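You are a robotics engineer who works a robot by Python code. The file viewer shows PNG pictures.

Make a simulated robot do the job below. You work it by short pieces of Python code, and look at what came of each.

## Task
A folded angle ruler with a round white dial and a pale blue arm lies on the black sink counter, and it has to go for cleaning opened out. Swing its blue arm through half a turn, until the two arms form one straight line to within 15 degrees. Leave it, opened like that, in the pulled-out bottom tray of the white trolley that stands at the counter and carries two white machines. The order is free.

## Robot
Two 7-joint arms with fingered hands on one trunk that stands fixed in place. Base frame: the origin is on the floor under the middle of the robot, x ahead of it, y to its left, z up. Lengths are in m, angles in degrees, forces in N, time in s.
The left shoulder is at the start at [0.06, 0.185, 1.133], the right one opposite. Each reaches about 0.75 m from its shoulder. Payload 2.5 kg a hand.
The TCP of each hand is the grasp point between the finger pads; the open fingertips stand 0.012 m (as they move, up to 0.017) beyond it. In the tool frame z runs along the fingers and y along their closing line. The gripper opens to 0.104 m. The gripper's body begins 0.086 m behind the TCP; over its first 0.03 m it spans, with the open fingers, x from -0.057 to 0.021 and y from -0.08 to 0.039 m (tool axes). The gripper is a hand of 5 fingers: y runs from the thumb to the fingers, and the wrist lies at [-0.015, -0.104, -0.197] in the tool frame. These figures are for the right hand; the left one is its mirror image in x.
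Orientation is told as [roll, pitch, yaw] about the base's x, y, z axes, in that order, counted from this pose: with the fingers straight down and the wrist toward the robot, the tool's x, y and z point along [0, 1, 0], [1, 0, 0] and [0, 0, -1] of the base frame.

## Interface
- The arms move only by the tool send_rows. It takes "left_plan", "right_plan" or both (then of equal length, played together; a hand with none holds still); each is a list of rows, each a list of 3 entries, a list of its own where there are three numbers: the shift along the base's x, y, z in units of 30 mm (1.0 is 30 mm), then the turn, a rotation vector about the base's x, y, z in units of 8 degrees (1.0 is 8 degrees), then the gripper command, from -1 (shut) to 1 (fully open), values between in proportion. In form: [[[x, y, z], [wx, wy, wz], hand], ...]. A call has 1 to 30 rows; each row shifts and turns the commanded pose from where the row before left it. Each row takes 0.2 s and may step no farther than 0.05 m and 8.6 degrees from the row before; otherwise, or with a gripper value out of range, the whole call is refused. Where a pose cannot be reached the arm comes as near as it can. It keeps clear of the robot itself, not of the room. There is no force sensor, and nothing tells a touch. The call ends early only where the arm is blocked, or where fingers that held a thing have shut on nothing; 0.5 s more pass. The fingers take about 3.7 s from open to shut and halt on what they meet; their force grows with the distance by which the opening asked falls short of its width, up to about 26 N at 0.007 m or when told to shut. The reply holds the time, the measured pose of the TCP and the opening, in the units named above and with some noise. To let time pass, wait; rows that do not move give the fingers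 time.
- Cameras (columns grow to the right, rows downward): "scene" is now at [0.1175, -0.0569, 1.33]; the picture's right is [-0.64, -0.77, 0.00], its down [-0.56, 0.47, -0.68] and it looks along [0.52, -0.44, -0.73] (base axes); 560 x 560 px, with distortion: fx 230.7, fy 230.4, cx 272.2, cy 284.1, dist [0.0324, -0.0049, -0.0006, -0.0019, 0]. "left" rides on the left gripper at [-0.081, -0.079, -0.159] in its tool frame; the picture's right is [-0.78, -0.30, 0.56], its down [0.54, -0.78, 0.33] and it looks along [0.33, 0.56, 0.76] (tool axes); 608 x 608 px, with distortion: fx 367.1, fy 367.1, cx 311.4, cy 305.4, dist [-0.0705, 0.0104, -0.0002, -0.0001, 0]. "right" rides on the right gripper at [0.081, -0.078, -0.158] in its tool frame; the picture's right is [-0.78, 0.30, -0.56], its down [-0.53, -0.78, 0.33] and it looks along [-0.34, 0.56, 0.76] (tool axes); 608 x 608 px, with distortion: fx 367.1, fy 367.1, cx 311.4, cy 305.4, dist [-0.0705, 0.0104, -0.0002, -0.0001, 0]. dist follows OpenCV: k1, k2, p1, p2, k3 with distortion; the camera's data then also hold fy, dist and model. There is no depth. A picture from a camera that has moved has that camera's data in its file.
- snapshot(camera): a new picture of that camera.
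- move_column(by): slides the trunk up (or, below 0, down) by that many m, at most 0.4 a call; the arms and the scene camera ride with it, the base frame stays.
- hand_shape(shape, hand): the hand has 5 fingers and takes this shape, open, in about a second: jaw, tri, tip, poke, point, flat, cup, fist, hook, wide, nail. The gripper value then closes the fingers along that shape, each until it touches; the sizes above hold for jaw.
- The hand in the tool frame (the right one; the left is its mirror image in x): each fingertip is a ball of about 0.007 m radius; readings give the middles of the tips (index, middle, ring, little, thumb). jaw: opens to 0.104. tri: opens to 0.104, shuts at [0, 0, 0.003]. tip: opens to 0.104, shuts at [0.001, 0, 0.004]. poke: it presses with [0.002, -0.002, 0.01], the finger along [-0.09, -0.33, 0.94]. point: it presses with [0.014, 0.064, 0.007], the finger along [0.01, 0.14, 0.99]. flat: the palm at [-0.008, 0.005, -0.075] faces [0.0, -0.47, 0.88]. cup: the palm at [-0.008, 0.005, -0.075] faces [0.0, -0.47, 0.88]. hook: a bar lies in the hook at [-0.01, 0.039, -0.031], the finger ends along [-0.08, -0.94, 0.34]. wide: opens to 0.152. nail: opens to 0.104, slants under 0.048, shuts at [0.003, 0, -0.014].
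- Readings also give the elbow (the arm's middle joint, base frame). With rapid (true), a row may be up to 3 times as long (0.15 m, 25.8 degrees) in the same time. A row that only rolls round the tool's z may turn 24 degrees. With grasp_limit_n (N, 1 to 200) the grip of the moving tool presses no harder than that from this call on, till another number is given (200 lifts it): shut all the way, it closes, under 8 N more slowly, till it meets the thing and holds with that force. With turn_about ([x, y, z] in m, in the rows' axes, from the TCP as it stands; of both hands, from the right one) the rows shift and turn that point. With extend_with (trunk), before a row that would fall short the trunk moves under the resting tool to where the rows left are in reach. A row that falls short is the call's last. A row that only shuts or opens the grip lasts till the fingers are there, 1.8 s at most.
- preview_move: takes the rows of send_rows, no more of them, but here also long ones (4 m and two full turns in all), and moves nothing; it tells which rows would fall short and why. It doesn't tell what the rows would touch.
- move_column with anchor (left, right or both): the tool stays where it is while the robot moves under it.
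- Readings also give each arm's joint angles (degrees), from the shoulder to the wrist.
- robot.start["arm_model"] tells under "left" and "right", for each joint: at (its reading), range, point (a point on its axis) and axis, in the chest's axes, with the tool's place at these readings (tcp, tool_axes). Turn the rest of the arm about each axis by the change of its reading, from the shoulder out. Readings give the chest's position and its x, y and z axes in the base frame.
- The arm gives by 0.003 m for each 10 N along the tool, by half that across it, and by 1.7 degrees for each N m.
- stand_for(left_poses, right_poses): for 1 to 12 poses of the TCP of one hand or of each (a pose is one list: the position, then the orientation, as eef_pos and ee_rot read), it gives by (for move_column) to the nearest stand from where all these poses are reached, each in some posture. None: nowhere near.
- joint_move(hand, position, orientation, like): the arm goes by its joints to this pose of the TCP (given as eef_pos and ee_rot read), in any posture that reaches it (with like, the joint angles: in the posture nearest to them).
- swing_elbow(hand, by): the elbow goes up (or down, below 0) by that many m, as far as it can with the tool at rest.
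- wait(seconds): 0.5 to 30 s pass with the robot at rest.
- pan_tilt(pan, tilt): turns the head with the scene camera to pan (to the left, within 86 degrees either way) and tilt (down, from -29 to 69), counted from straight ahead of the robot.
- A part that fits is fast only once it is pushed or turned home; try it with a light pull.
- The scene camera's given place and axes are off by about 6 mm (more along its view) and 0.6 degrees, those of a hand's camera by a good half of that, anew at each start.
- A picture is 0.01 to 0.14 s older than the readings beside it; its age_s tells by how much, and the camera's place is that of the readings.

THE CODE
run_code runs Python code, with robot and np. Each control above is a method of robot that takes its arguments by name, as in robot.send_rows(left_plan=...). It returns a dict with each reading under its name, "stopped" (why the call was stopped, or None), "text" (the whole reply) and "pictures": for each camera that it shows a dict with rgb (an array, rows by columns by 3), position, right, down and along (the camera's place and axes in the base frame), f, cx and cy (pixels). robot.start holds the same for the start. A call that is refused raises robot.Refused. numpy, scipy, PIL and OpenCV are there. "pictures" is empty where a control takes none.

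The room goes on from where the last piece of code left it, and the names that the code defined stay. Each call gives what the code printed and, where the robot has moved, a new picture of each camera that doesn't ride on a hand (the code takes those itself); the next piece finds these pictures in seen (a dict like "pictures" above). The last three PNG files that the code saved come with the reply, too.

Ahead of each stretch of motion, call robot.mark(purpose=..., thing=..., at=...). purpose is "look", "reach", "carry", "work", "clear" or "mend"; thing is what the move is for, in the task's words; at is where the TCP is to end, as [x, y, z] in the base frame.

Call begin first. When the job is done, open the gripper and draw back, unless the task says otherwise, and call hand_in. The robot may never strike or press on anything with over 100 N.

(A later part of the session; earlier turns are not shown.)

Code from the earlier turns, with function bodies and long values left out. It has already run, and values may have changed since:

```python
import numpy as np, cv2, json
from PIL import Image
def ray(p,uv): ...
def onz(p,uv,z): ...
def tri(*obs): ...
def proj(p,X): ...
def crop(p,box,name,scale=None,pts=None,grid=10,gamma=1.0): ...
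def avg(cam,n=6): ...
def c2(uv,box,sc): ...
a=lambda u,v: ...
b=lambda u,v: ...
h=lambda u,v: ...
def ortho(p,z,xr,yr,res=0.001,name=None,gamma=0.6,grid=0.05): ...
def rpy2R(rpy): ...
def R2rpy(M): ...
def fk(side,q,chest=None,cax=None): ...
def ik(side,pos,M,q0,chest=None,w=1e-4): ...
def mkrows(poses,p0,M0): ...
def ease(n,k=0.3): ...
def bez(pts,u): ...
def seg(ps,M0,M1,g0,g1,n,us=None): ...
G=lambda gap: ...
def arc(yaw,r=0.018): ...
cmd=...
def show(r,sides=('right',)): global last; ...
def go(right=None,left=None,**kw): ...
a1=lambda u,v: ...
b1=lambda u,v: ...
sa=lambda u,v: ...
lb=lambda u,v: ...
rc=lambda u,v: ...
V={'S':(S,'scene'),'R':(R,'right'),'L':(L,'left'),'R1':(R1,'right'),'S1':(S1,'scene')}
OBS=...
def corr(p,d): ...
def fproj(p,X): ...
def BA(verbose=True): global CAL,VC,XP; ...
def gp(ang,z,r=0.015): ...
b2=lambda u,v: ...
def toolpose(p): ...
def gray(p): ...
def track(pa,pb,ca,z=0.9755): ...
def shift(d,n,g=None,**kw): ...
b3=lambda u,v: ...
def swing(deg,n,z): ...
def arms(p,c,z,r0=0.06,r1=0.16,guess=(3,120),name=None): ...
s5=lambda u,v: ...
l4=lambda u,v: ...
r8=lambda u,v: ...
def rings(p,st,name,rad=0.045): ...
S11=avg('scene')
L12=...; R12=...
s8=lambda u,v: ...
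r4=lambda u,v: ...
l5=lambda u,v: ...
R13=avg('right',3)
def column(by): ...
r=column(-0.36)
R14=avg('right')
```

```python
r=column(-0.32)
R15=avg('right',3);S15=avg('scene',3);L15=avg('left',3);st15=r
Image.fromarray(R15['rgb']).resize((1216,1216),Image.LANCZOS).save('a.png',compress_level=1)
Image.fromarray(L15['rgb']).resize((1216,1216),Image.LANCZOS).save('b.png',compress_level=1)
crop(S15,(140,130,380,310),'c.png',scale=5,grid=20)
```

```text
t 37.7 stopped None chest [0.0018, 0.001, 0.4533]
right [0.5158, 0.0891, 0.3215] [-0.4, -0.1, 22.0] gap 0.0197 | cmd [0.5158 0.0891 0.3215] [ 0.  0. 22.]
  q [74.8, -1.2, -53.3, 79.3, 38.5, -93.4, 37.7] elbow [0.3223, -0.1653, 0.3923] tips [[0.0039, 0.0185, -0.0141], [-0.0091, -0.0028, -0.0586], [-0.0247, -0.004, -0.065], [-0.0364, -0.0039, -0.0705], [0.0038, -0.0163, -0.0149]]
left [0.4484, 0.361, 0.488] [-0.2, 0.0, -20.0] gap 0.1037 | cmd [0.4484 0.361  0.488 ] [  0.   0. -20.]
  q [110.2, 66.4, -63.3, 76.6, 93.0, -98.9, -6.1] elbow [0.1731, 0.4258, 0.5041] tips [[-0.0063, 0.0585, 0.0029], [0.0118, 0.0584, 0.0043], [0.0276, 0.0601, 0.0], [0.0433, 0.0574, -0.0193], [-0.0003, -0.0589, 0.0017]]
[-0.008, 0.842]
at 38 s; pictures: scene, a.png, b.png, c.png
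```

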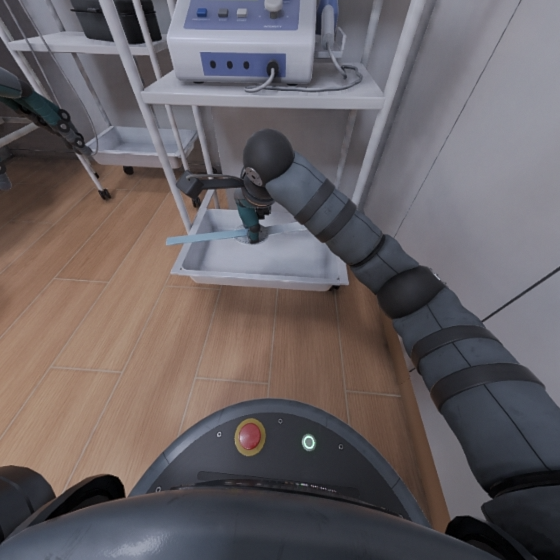

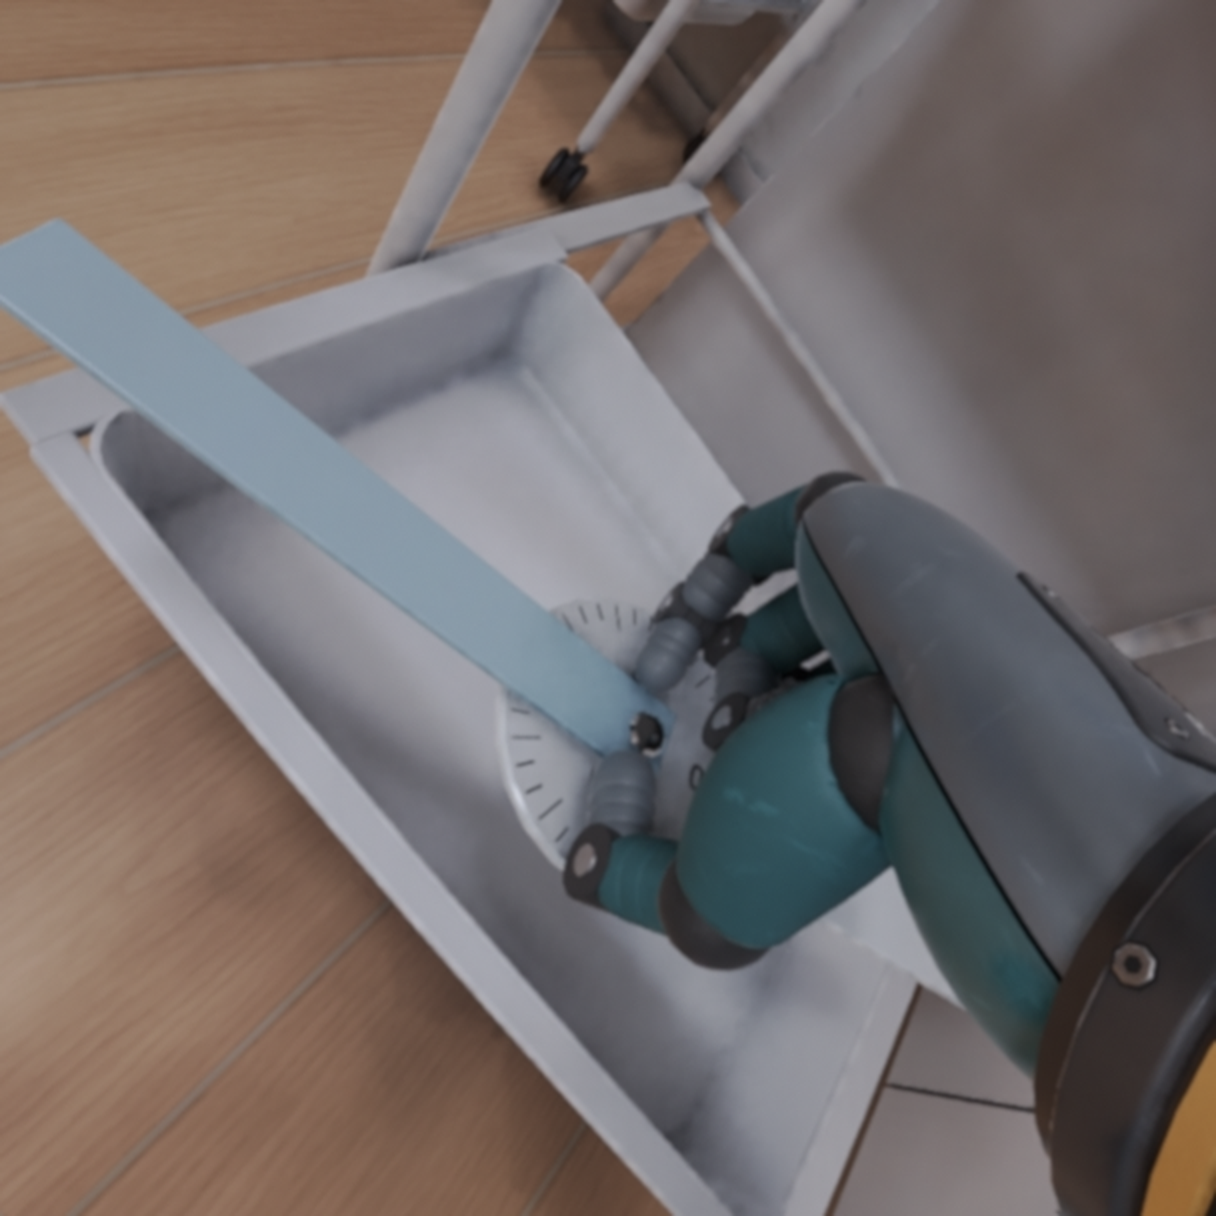

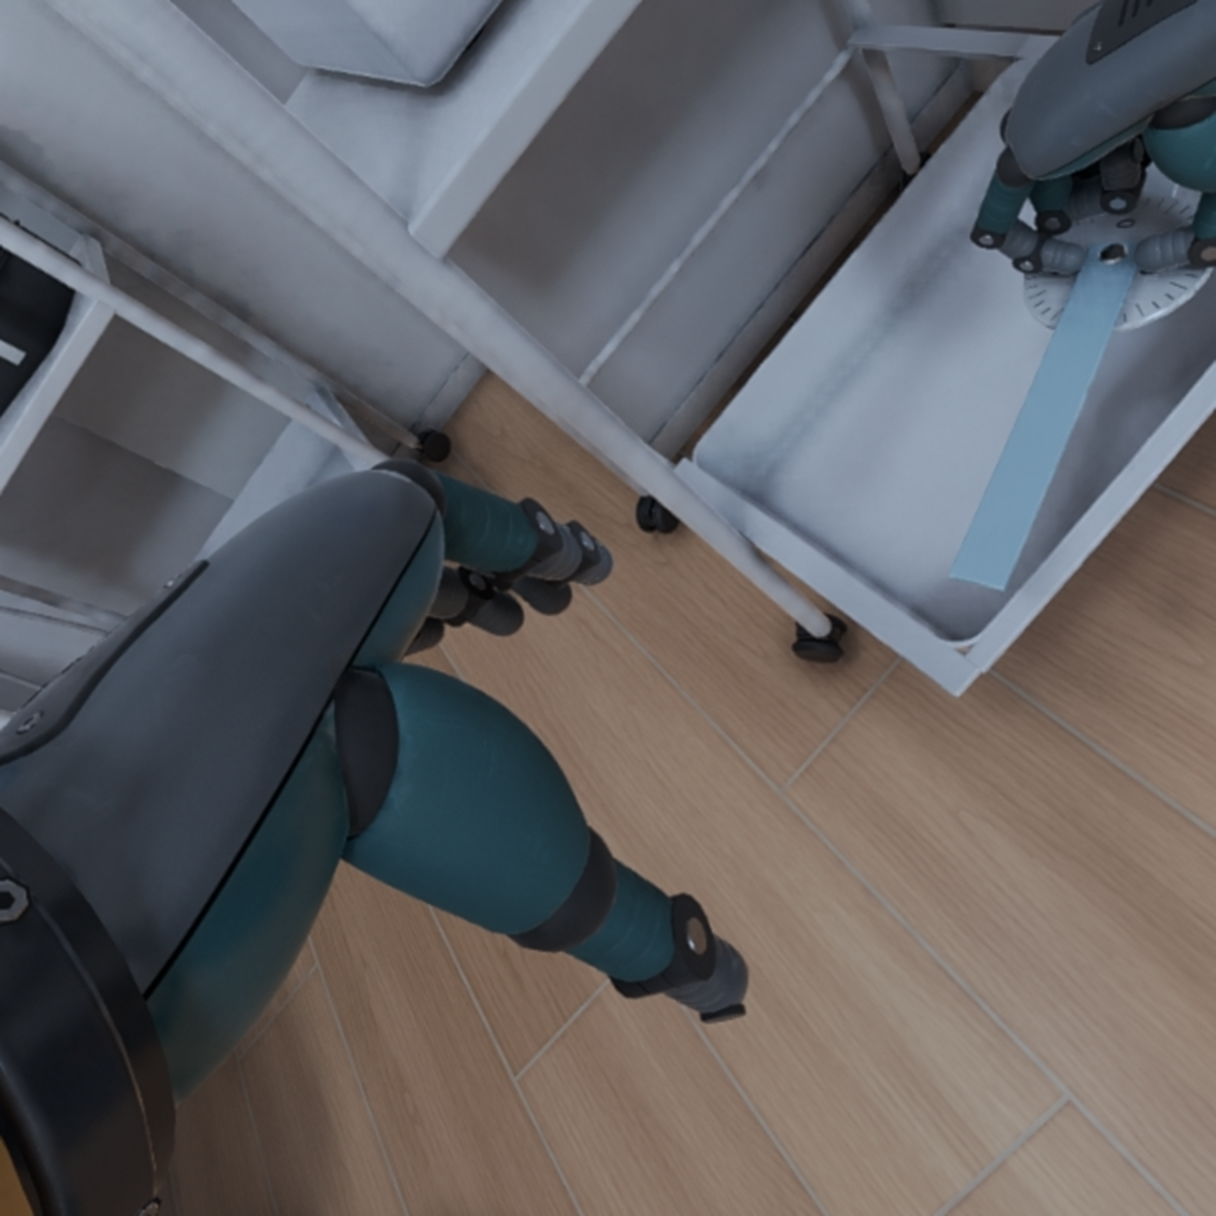

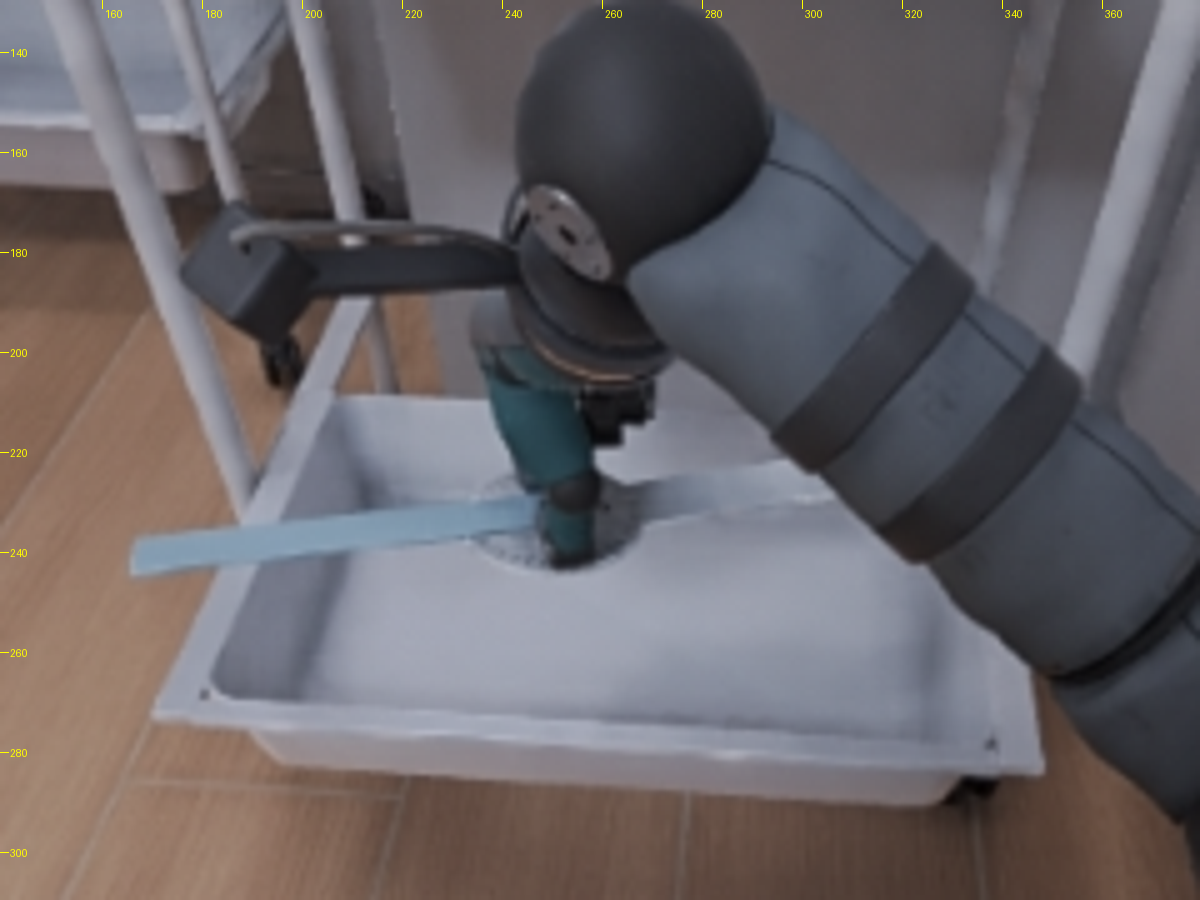

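```python
sc=lambda u,v:c2((u,v),(140,130),5)
Sc,Rc,Lc=corr(S15,CAL['scene']),corr(R15,CAL['right']),corr(L15,CAL['left']);R14c=corr(R14,CAL['right'])
print('hole2',*tri((Sc,sc(205,694)),(Rc,h(84,436)),(Lc,h(964,651)),(R14c,h(91,680))))
print('hole',*tri((Sc,sc(991,744)),(R14c,h(447,1093)),(VC['R12'],r4(579,989))))
print('blue tip a',*tri((Sc,sc(133,539)),(Rc,h(58,218)),(Lc,h(949,576))))
print('blue tip b',*tri((Sc,sc(129,575)),(Lc,h(1006,588))))
print('rivet',*tri((Rc,h(646,734)),(Lc,h(1114,254))))
print('0',*tri((Rc,h(697,776)),(Lc,h(1126,223))))
print('floor BL',*tri((Sc,sc(372,495)),(Rc,h(510,355)),(Lc,h(748,478)),(VC['R12'],r4(478,275))))
print('rim BL',*tri((Sc,sc(333,394)),(Rc,h(567,254)),(Lc,h(692,463))))
for z in [0.15,0.16,0.17,0.18]:
    print(z,'front bottom',onz(Sc,sc(600,787),z),'left foot',onz(Rc,h(420,395),z),onz(R14c,h(240,632),z),onz(Sc,sc(322,640),z),'back foot',onz(Rc,h(600,465),z),onz(Lc,h(860,345),z),'right foot',onz(Rc,h(720,1070),z),onz(R14c,h(500,965),z))
ortho(R14c,0.165,(0.44,0.78),(-0.18,0.33),res=0.0005,name='a.png',gamma=1.3);ortho(Rc,0.165,(0.44,0.78),(-0.18,0.33),res=0.0005,name='b.png',gamma=1.3);ortho(Lc,0.165,(0.44,0.78),(-0.18,0.33),res=0.0005,name='c.png',gamma=1.3);
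```

```text
hole2 [0.4873 0.2624 0.2304] [0.002, 0.0025, 0.0015, 0.001]
hole [ 0.485  -0.1139  0.2323] [0.001, 0.0019, 0.0012]
blue tip a [0.4765 0.254  0.3373] [0.0019, 0.0017, 0.0024]
blue tip b [0.4542 0.2466 0.3402] [0.0024, 0.0024]
rivet [0.5253 0.0828 0.3209] [0.0017, 0.0017]
0 [0.536  0.0595 0.3126] [0.0013, 0.0013]
floor BL [0.7147 0.2451 0.179 ] [0.0053, 0.002, 0.0078, 0.0019]
rim BL [0.7353 0.2643 0.2326] [0.0016, 0.0036, 0.0025]
0.15 front bottom [0.5071 0.0778 0.15  ] left foot [0.6661 0.2544 0.15  ] [0.6088 0.2514 0.15  ] [0.6053 0.2582 0.15  ] back foot [0.7461 0.1666 0.15  ] [0.7467 0.0969 0.15  ] right foot [ 0.5496 -0.124   0.15  ] [ 0.5951 -0.1167  0.15  ]
0.16 front bottom [0.4995 0.0765 0.16  ] left foot [0.6583 0.2509 0.16  ] [0.6057 0.2496 0.16  ] [0.5957 0.2532 0.16  ] back foot [0.7359 0.1657 0.16  ] [0.7387 0.1013 0.16  ] right foot [ 0.5453 -0.1162  0.16  ] [ 0.5923 -0.1128  0.16  ]
0.17 front bottom [0.4919 0.0751 0.17  ] left foot [0.6506 0.2473 0.17  ] [0.6027 0.2479 0.17  ] [0.5861 0.2482 0.17  ] back foot [0.7257 0.1648 0.17  ] [0.7307 0.1057 0.17  ] right foot [ 0.5411 -0.1083  0.17  ] [ 0.5895 -0.1089  0.17  ]
0.18 front bottom [0.4842 0.0737 0.18  ] left foot [0.6428 0.2438 0.18  ] [0.5997 0.2461 0.18  ] [0.5765 0.2432 0.18  ] back foot [0.7156 0.1639 0.18  ] [0.7227 0.11   0.18  ] right foot [ 0.5368 -0.1004  0.18  ] [ 0.5867 -0.105   0.18  ]
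at 38 s; pictures: a.png, b.png, c.png
```

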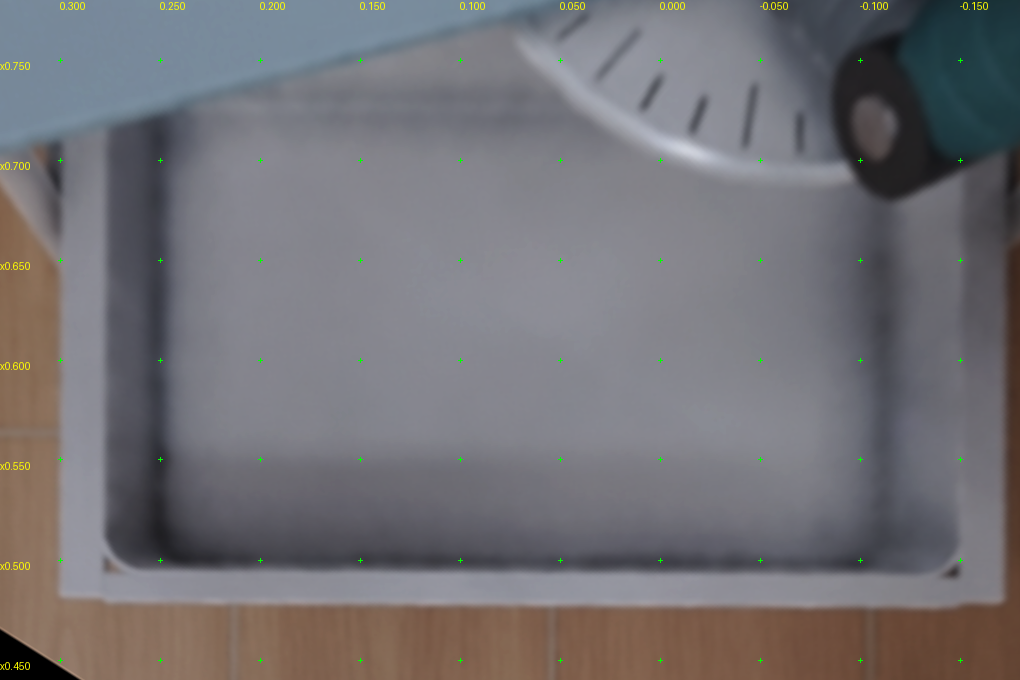

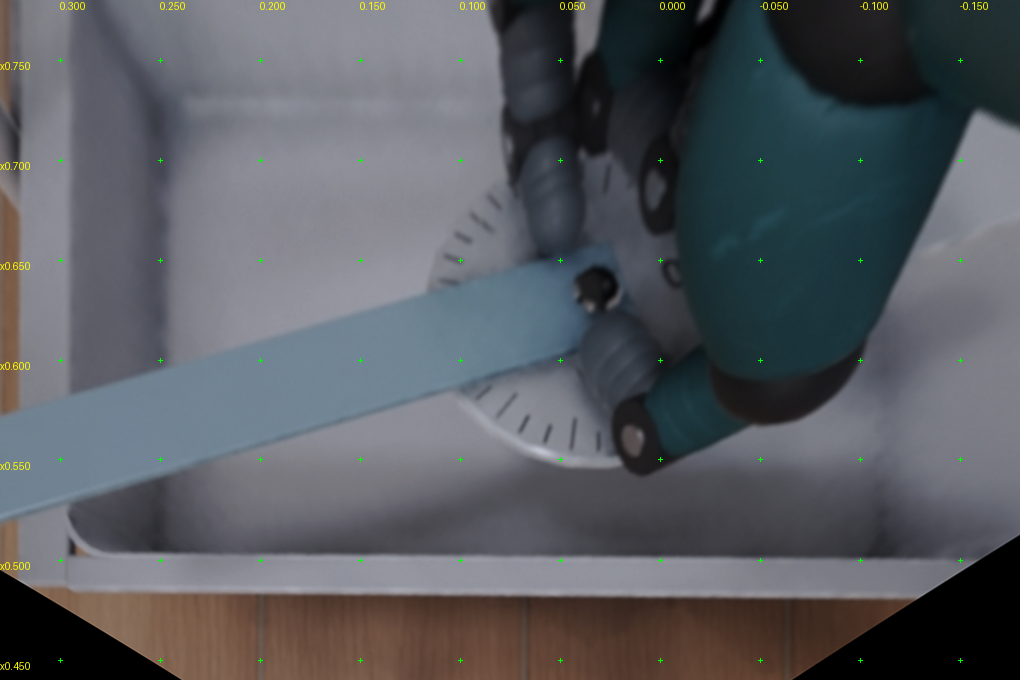

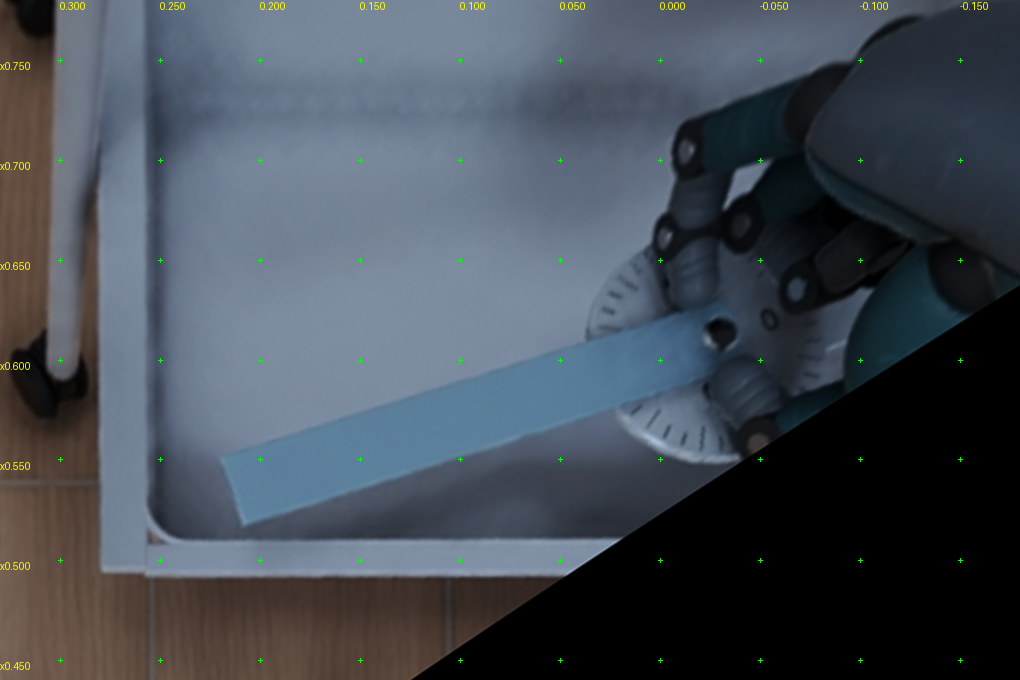

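```python
c=cmd['right']
rp=seg([c[0],[0.595,0.078,0.31],[0.604,0.076,0.26],[0.604,0.076,0.185]],c[1],rpy2R([0,0,24.5]),-1,-1,14)
t=robot.preview_move(right_plan=mkrows(rp+[(np.array([0.604,0.076,0.145]),rp[-1][1],-1)],c[0],c[1]))['text'];print(t)
if t.startswith('every row'):
    robot.mark(purpose='carry',thing='opened angle ruler',at=[0.604,0.076,0.16])
    r=go(right=rp)
    R16=avg('right',4);S16=avg('scene',3);L16=avg('left',4);st16=r
    Image.fromarray(R16['rgb']).resize((1216,1216),Image.LANCZOS).save('a.png',compress_level=1)
    crop(L16,(330,10,608,360),'b.png',scale=3,grid=20)
```

```text
every row is in reach
right fingertips at the last pose, as now bent (base frame): [[0.621, 0.088, 0.158], [0.606, 0.068, 0.202], [0.612, 0.053, 0.209], [0.616, 0.042, 0.215], [0.59, 0.074, 0.159]]
t 41.6 stopped None chest [0.0013, 0.0008, 0.4526]
["right joints allow a turn about the tool's z of: [40.0, -20.0]"]
right [0.6039, 0.0767, 0.1842] [-0.4, -0.2, 24.2] gap 0.0197 | cmd [0.604 0.076 0.185] [ 0.   0.  24.5]
  q [80.0, -2.8, -86.6, 44.0, 62.6, -51.6, 29.4] elbow [0.3263, -0.1518, 0.4075] tips [[0.0039, 0.0185, -0.0141], [-0.0091, -0.0028, -0.0586], [-0.0247, -0.004, -0.065], [-0.0364, -0.0039, -0.0705], [0.0017, -0.0164, -0.0152]]
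at 42 s; pictures: scene, a.png, b.png
```

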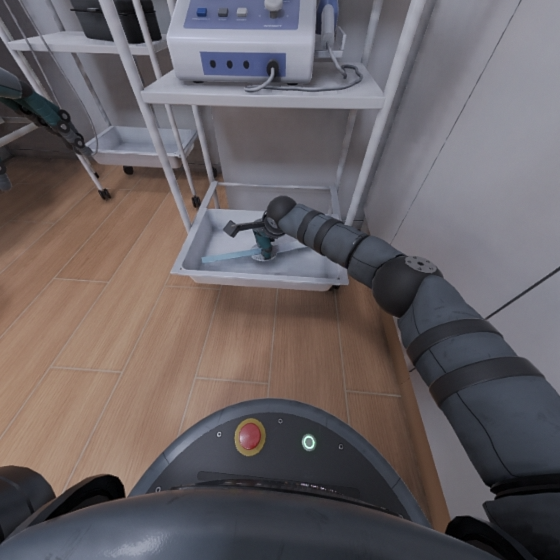

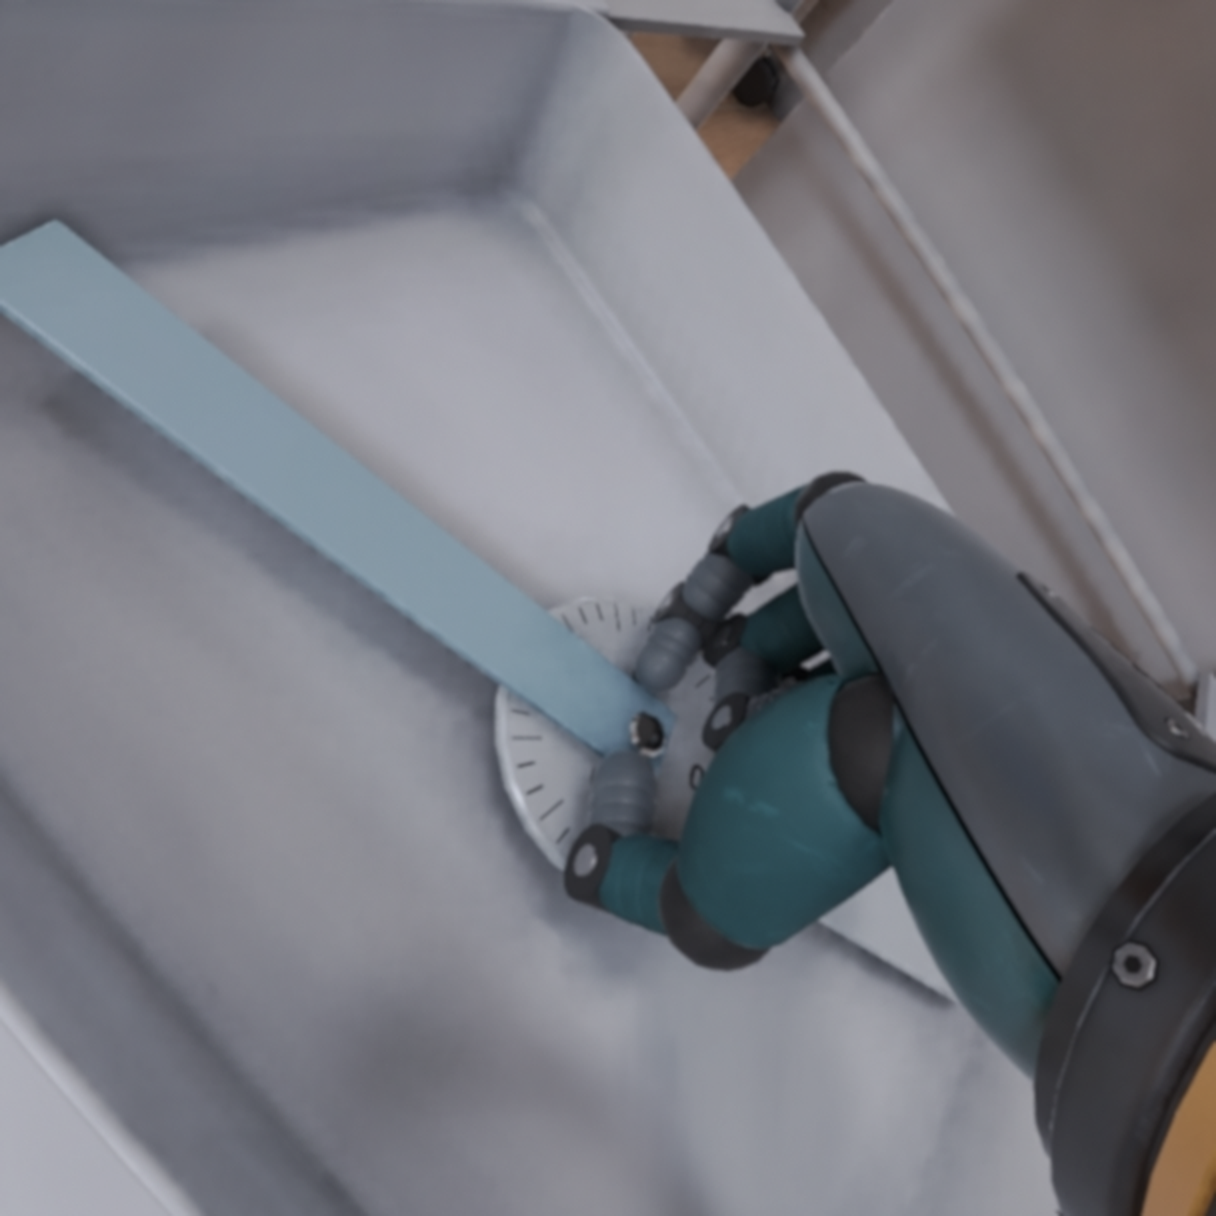

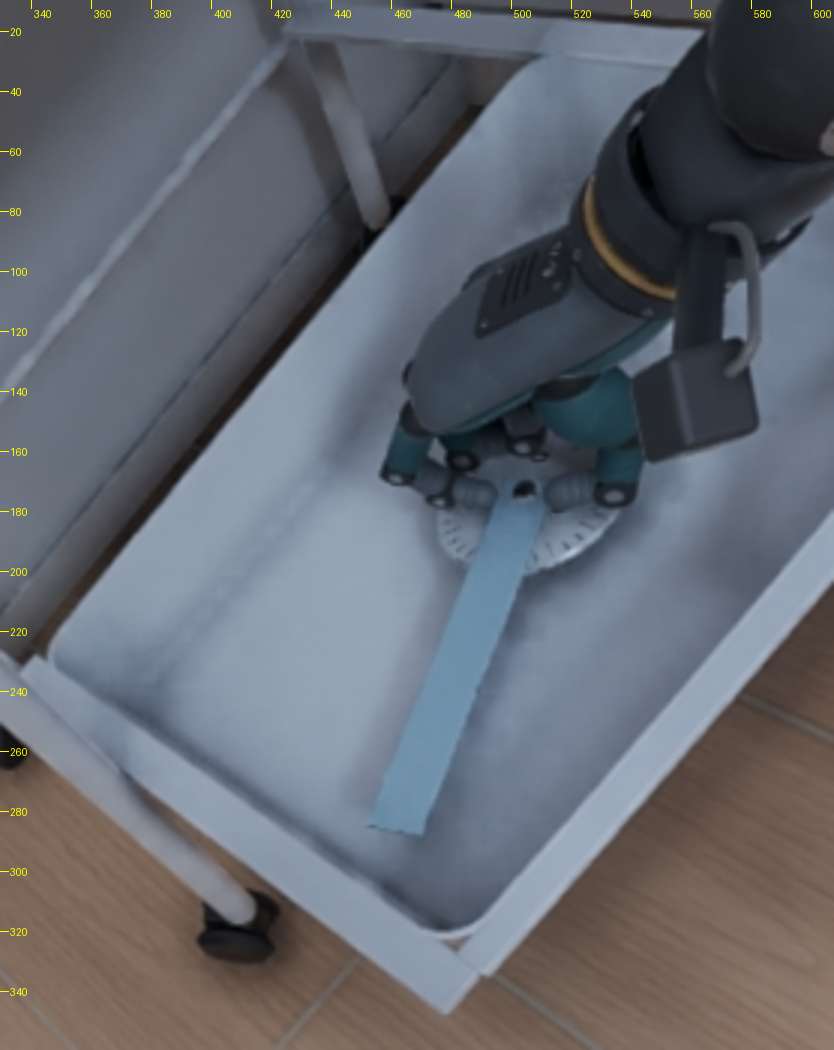

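```python
r=shift([0,0,-0.018],6)
R17=avg('right',4);L17=avg('left',4);st17=r;print(toolpose(R16)[1],toolpose(R17)[1])
Image.fromarray(R17['rgb']).resize((1216,1216),Image.LANCZOS).save('a.png',compress_level=1)
crop(L17,(330,10,608,360),'b.png',scale=3,grid=20)
```

```text
t 43.3 stopped None chest [0.0012, 0.0008, 0.4526]
["right joints allow a turn about the tool's z of: [30.0, -20.0]"]
right [0.6053, 0.0784, 0.1654] [-0.4, -0.3, 24.2] gap 0.0196 | cmd [0.604 0.076 0.167] [ 0.   0.  24.5]
  q [77.9, -4.4, -86.7, 40.6, 61.9, -49.3, 28.1] elbow [0.3203, -0.1436, 0.3954] tips [[0.0036, 0.0165, -0.0138], [-0.0091, -0.0028, -0.0586], [-0.0247, -0.004, -0.065], [-0.0364, -0.0039, -0.0705], [0.002, -0.0171, -0.0151]]
[0.6049 0.0761 0.1849] [0.606  0.0782 0.1657]
at 43 s; pictures: scene, a.png, b.png
```

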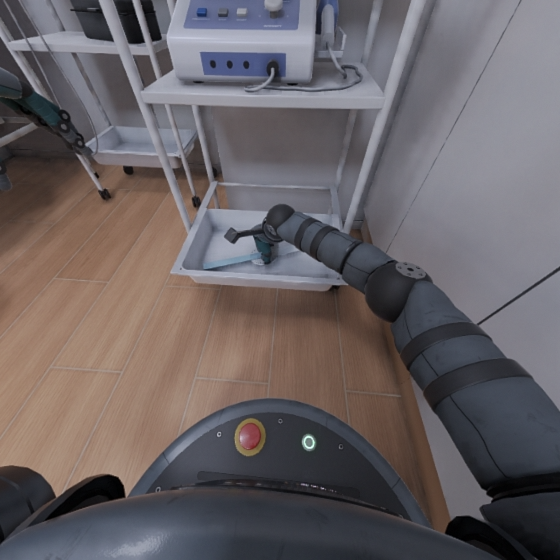

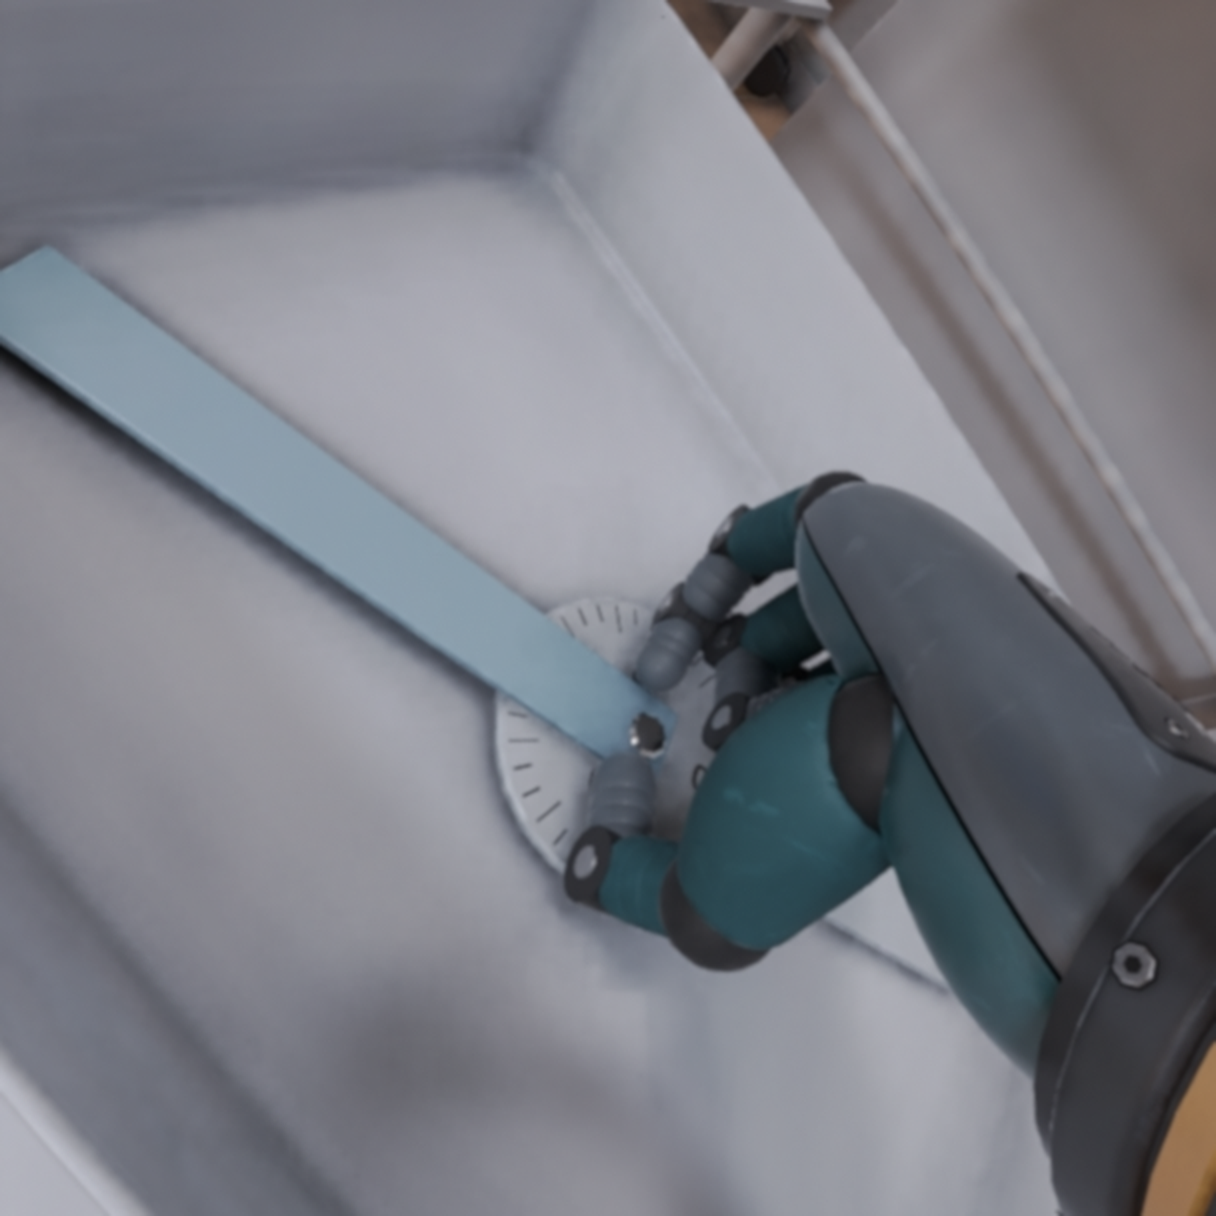

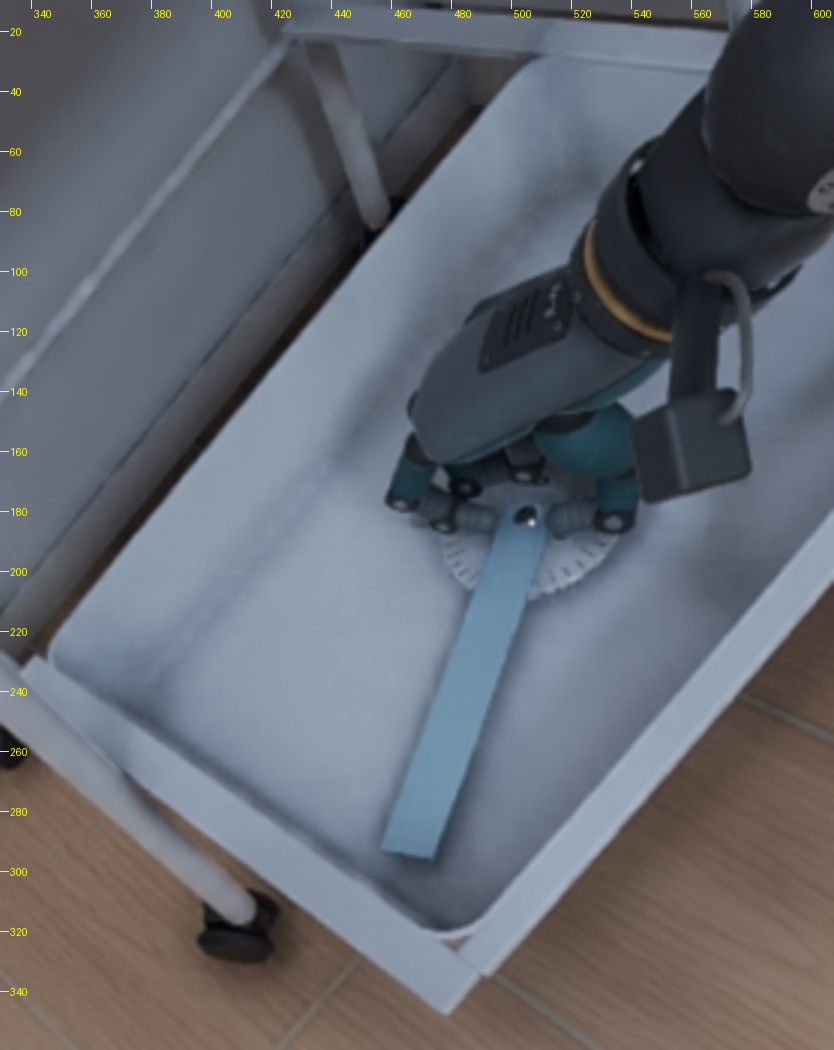

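```python
r=shift([0,0,-0.0015],1)
R18=avg('right',3)
robot.mark(purpose='clear',thing='opened angle ruler',at=[0.52,0.085,0.36])
c=cmd['right']
r=go(right=[(c[0],c[1],G(0.036))]*2)
R19=avg('right',4)
Image.fromarray(R19['rgb']).resize((1216,1216),Image.LANCZOS).save('a.png',compress_level=1)
```

```text
t 43.9 stopped None chest [0.0012, 0.0008, 0.4526]
["right joints allow a turn about the tool's z of: [30.0, -20.0]"]
right [0.6069, 0.0765, 0.1657] [-0.4, -0.3, 24.1] gap 0.0197 | cmd [0.604  0.076  0.1655] [ 0.   0.  24.5]
  q [77.9, -4.5, -86.6, 40.1, 62.1, -49.1, 27.7] elbow [0.3203, -0.1436, 0.3954] tips [[0.0036, 0.0165, -0.0138], [-0.0091, -0.0028, -0.0586], [-0.0247, -0.004, -0.065], [-0.0364, -0.0039, -0.0705], [0.002, -0.0171, -0.0151]]
t 45.4 stopped None chest [0.0013, 0.0008, 0.4526]
["right joints allow a turn about the tool's z of: [30.0, -20.0]"]
right [0.6064, 0.0762, 0.1645] [-0.3, -0.2, 24.2] gap 0.0354 | cmd [0.604  0.076  0.1655] [ 0.   0.  24.5]
  q [77.8, -4.5, -86.6, 40.2, 62.1, -49.2, 27.8] elbow [0.322, -0.1426, 0.3978] tips [[0.0024, 0.0248, -0.0127], [-0.0094, -0.0037, -0.0465], [-0.0249, -0.0057, -0.0561], [-0.0373, -0.0081, -0.0622], [0.0007, -0.026, -0.0143]]
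at 45 s; pictures: scene, a.png
```

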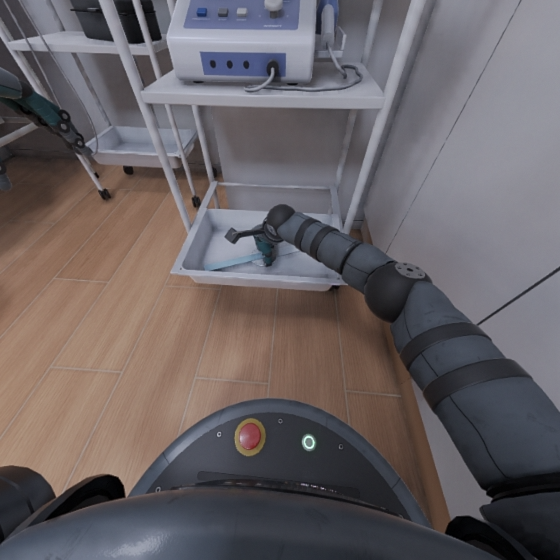

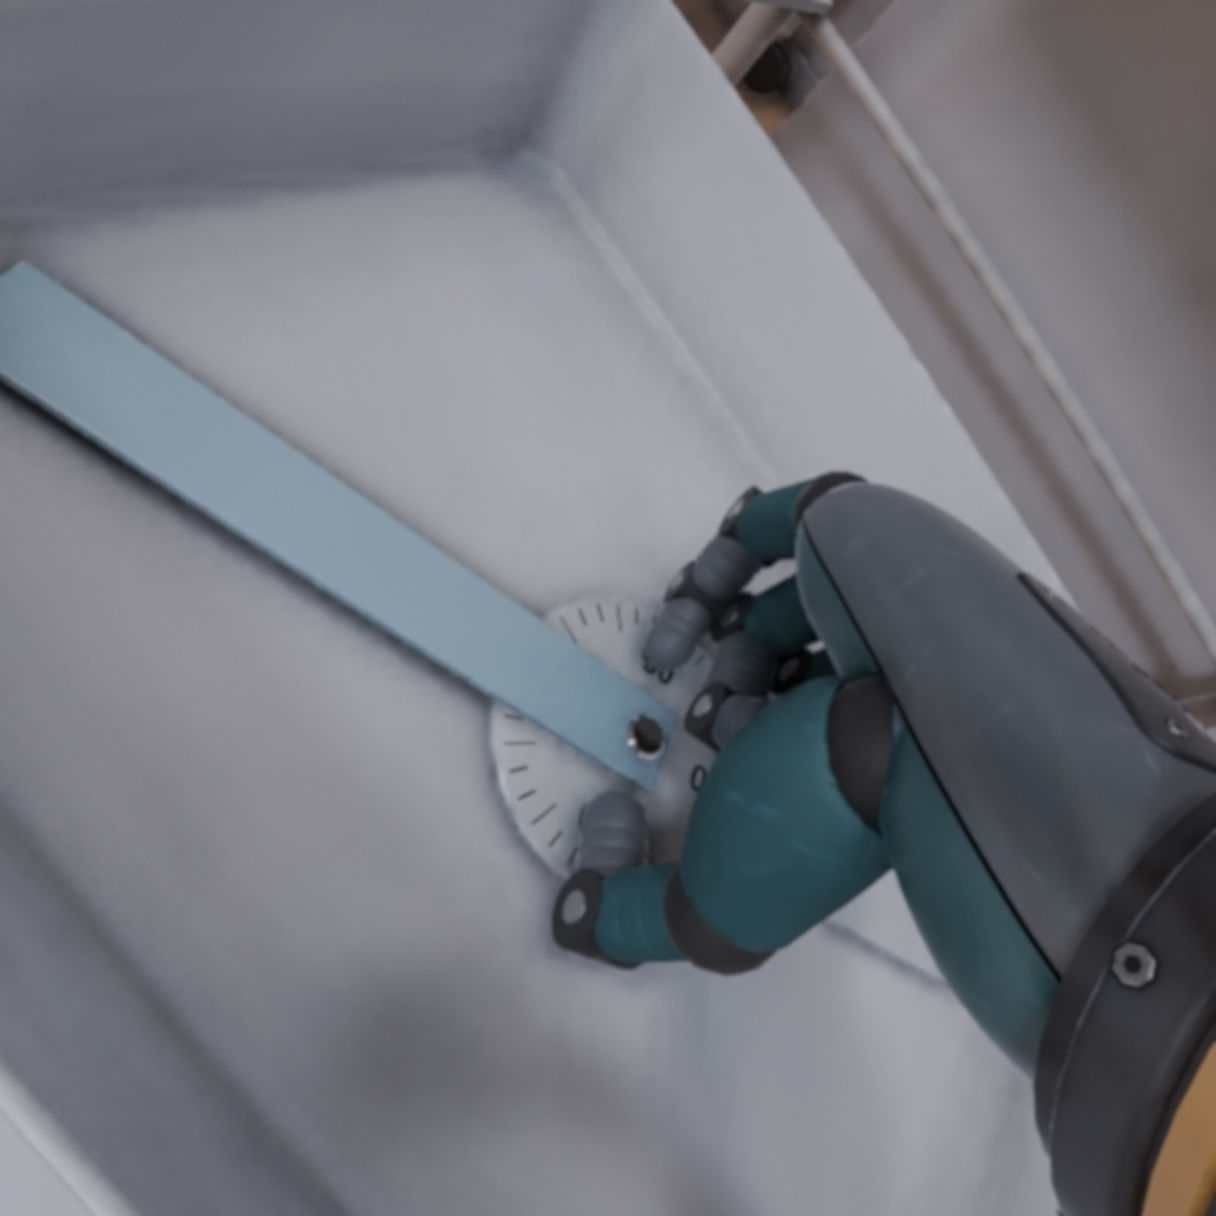

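```python
c=cmd['right']
rp=seg([c[0],c[0]+[0,0,0.09],[0.58,0.085,0.32],[0.53,0.11,0.36]],c[1],rpy2R([0,0,12]),0,0,13)
rp=[(p,M,float(np.interp(i,[2,10],[G(0.036),1]))) for i,(p,M,g) in enumerate(rp)]
t=robot.preview_move(right_plan=mkrows(rp,c[0],c[1]))['text'];print(t)
if t.startswith('every row'):
    robot.mark(purpose='clear',thing='opened angle ruler',at=[0.53,0.11,0.36])
    r=go(right=rp)
    R20=avg('right');S20=avg('scene');L20=avg('left')
    Image.fromarray(R20['rgb']).resize((1216,1216),Image.LANCZOS).save('a.png',compress_level=1)
    ortho(corr(L20,CAL['left']),0.171,(0.44,0.78),(-0.18,0.33),res=0.0005,name='b.png',gamma=1.1)
    ortho(corr(S20,CAL['scene']),0.171,(0.44,0.78),(-0.18,0.33),res=0.0005,name='c.png',gamma=1.3)
```

```text
every row is in reach
right fingertips at the last pose, as now bent (base frame): [[0.556, 0.119, 0.372], [0.529, 0.102, 0.406], [0.53, 0.086, 0.415], [0.531, 0.074, 0.421], [0.506, 0.107, 0.373]]
t 48.4 stopped None chest [0.0016, 0.0008, 0.4538]
["right joints allow a turn about the tool's z of: [30.0, -70.0]"]
right [0.5319, 0.1108, 0.3594] [-0.2, -0.1, 12.1] gap 0.104 | cmd [0.53 0.11 0.36] [ 0.  0. 12.]
  q [103.3, -2.3, -86.2, 65.4, 69.5, -77.9, 57.9] elbow [0.3219, -0.1528, 0.5173] tips [[-0.0005, 0.059, 0.0019], [-0.0094, -0.0037, -0.0465], [-0.0249, -0.0057, -0.0561], [-0.0373, -0.0081, -0.0622], [-0.0007, -0.0584, 0.0026]]
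at 48 s; pictures: scene, a.png, b.png, c.png
```

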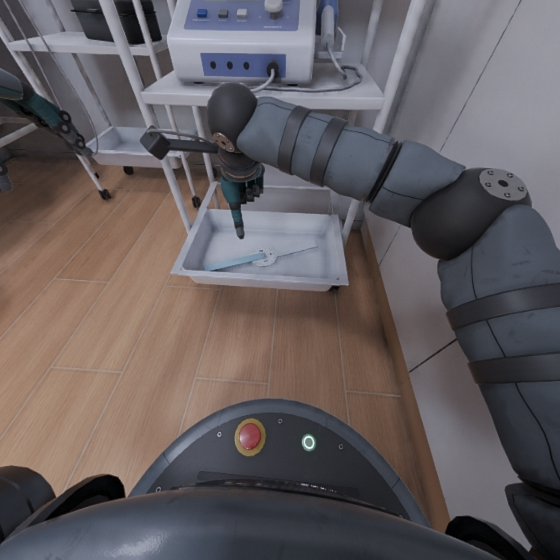

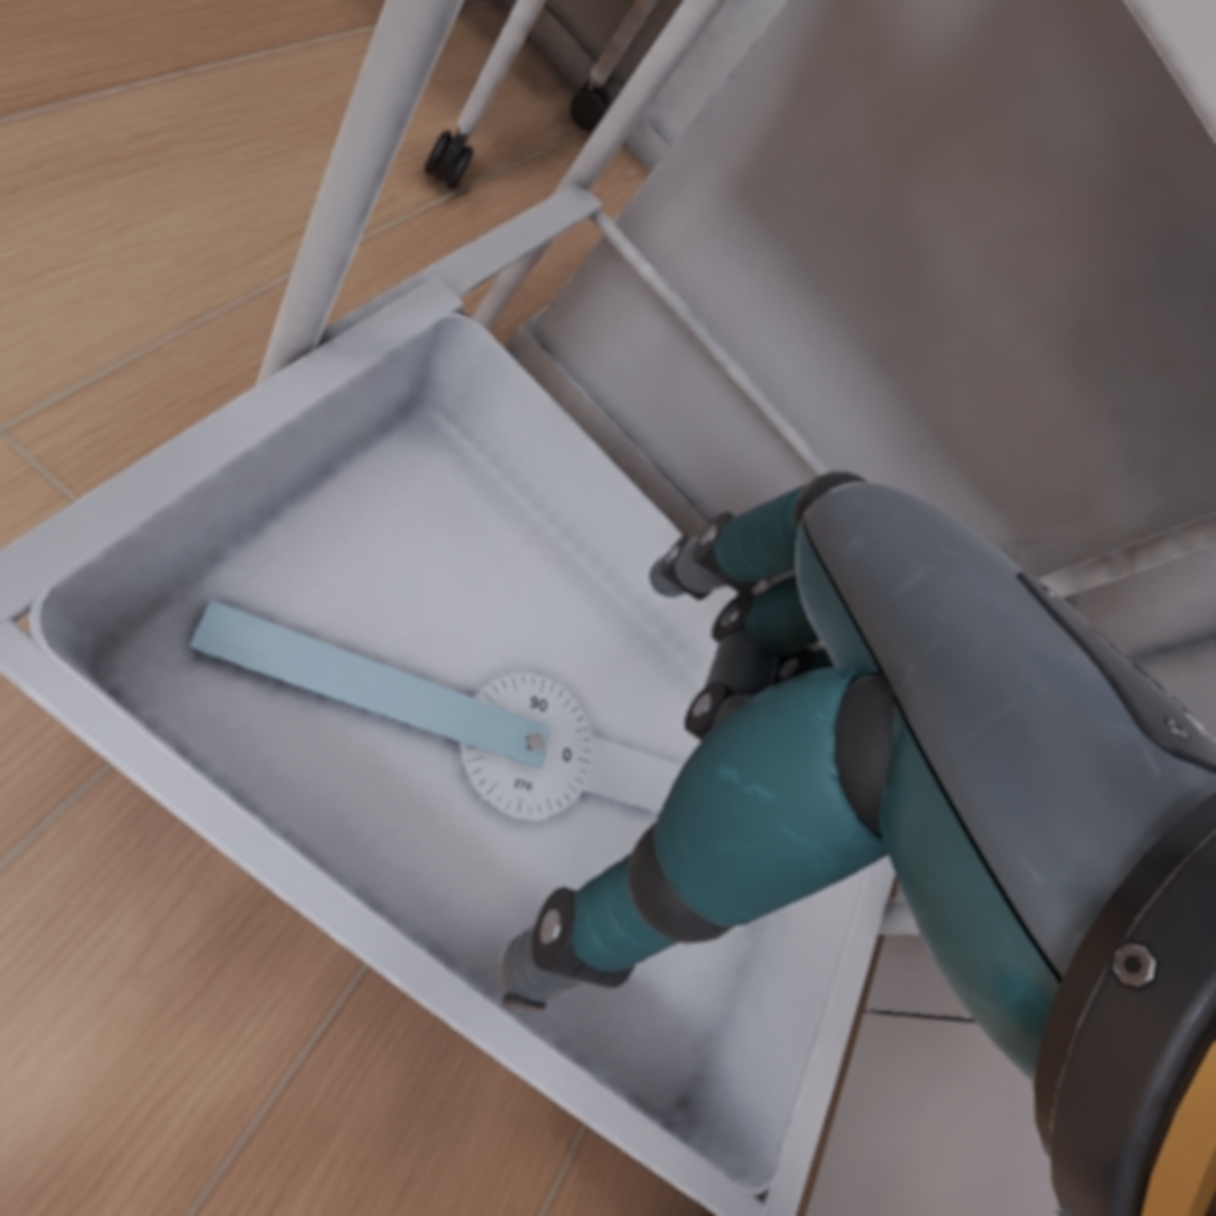

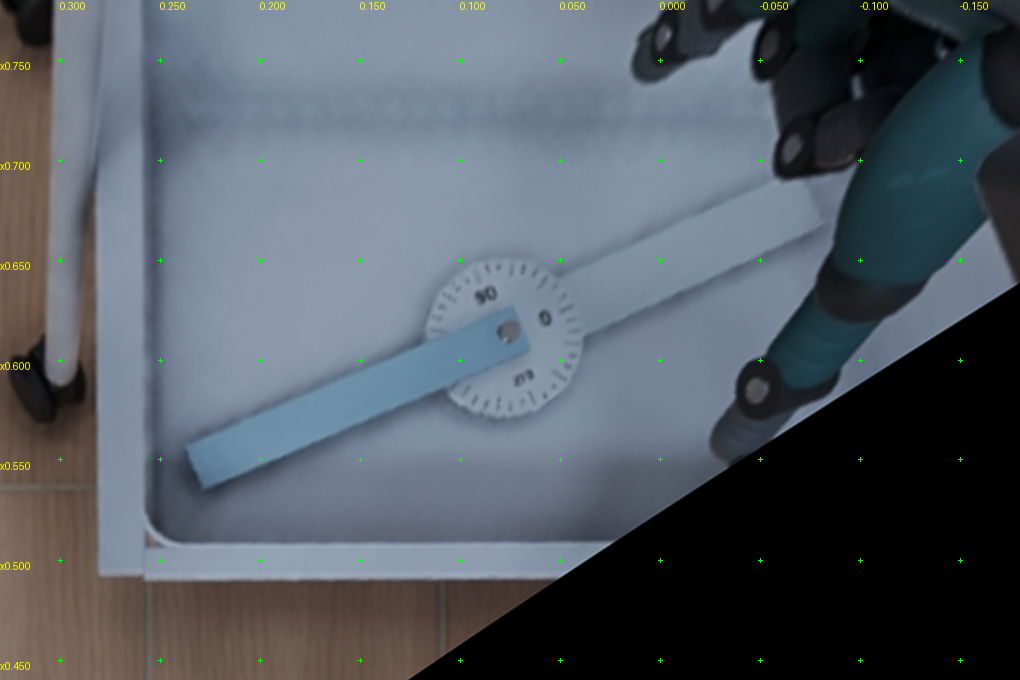

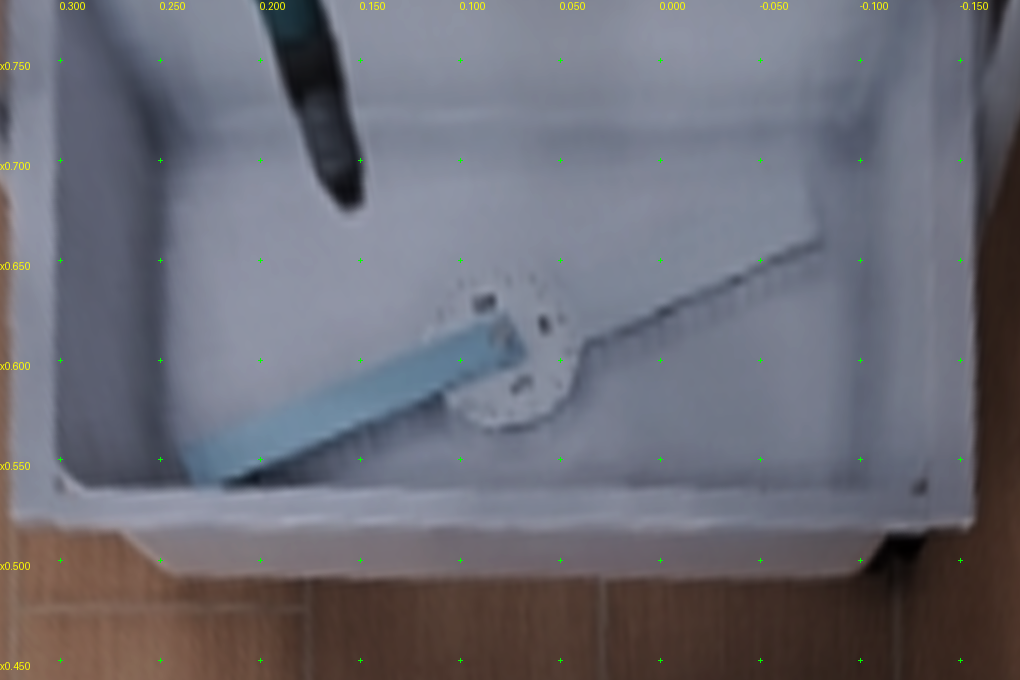

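Request:
hand_in()

```text
Handed in.
```

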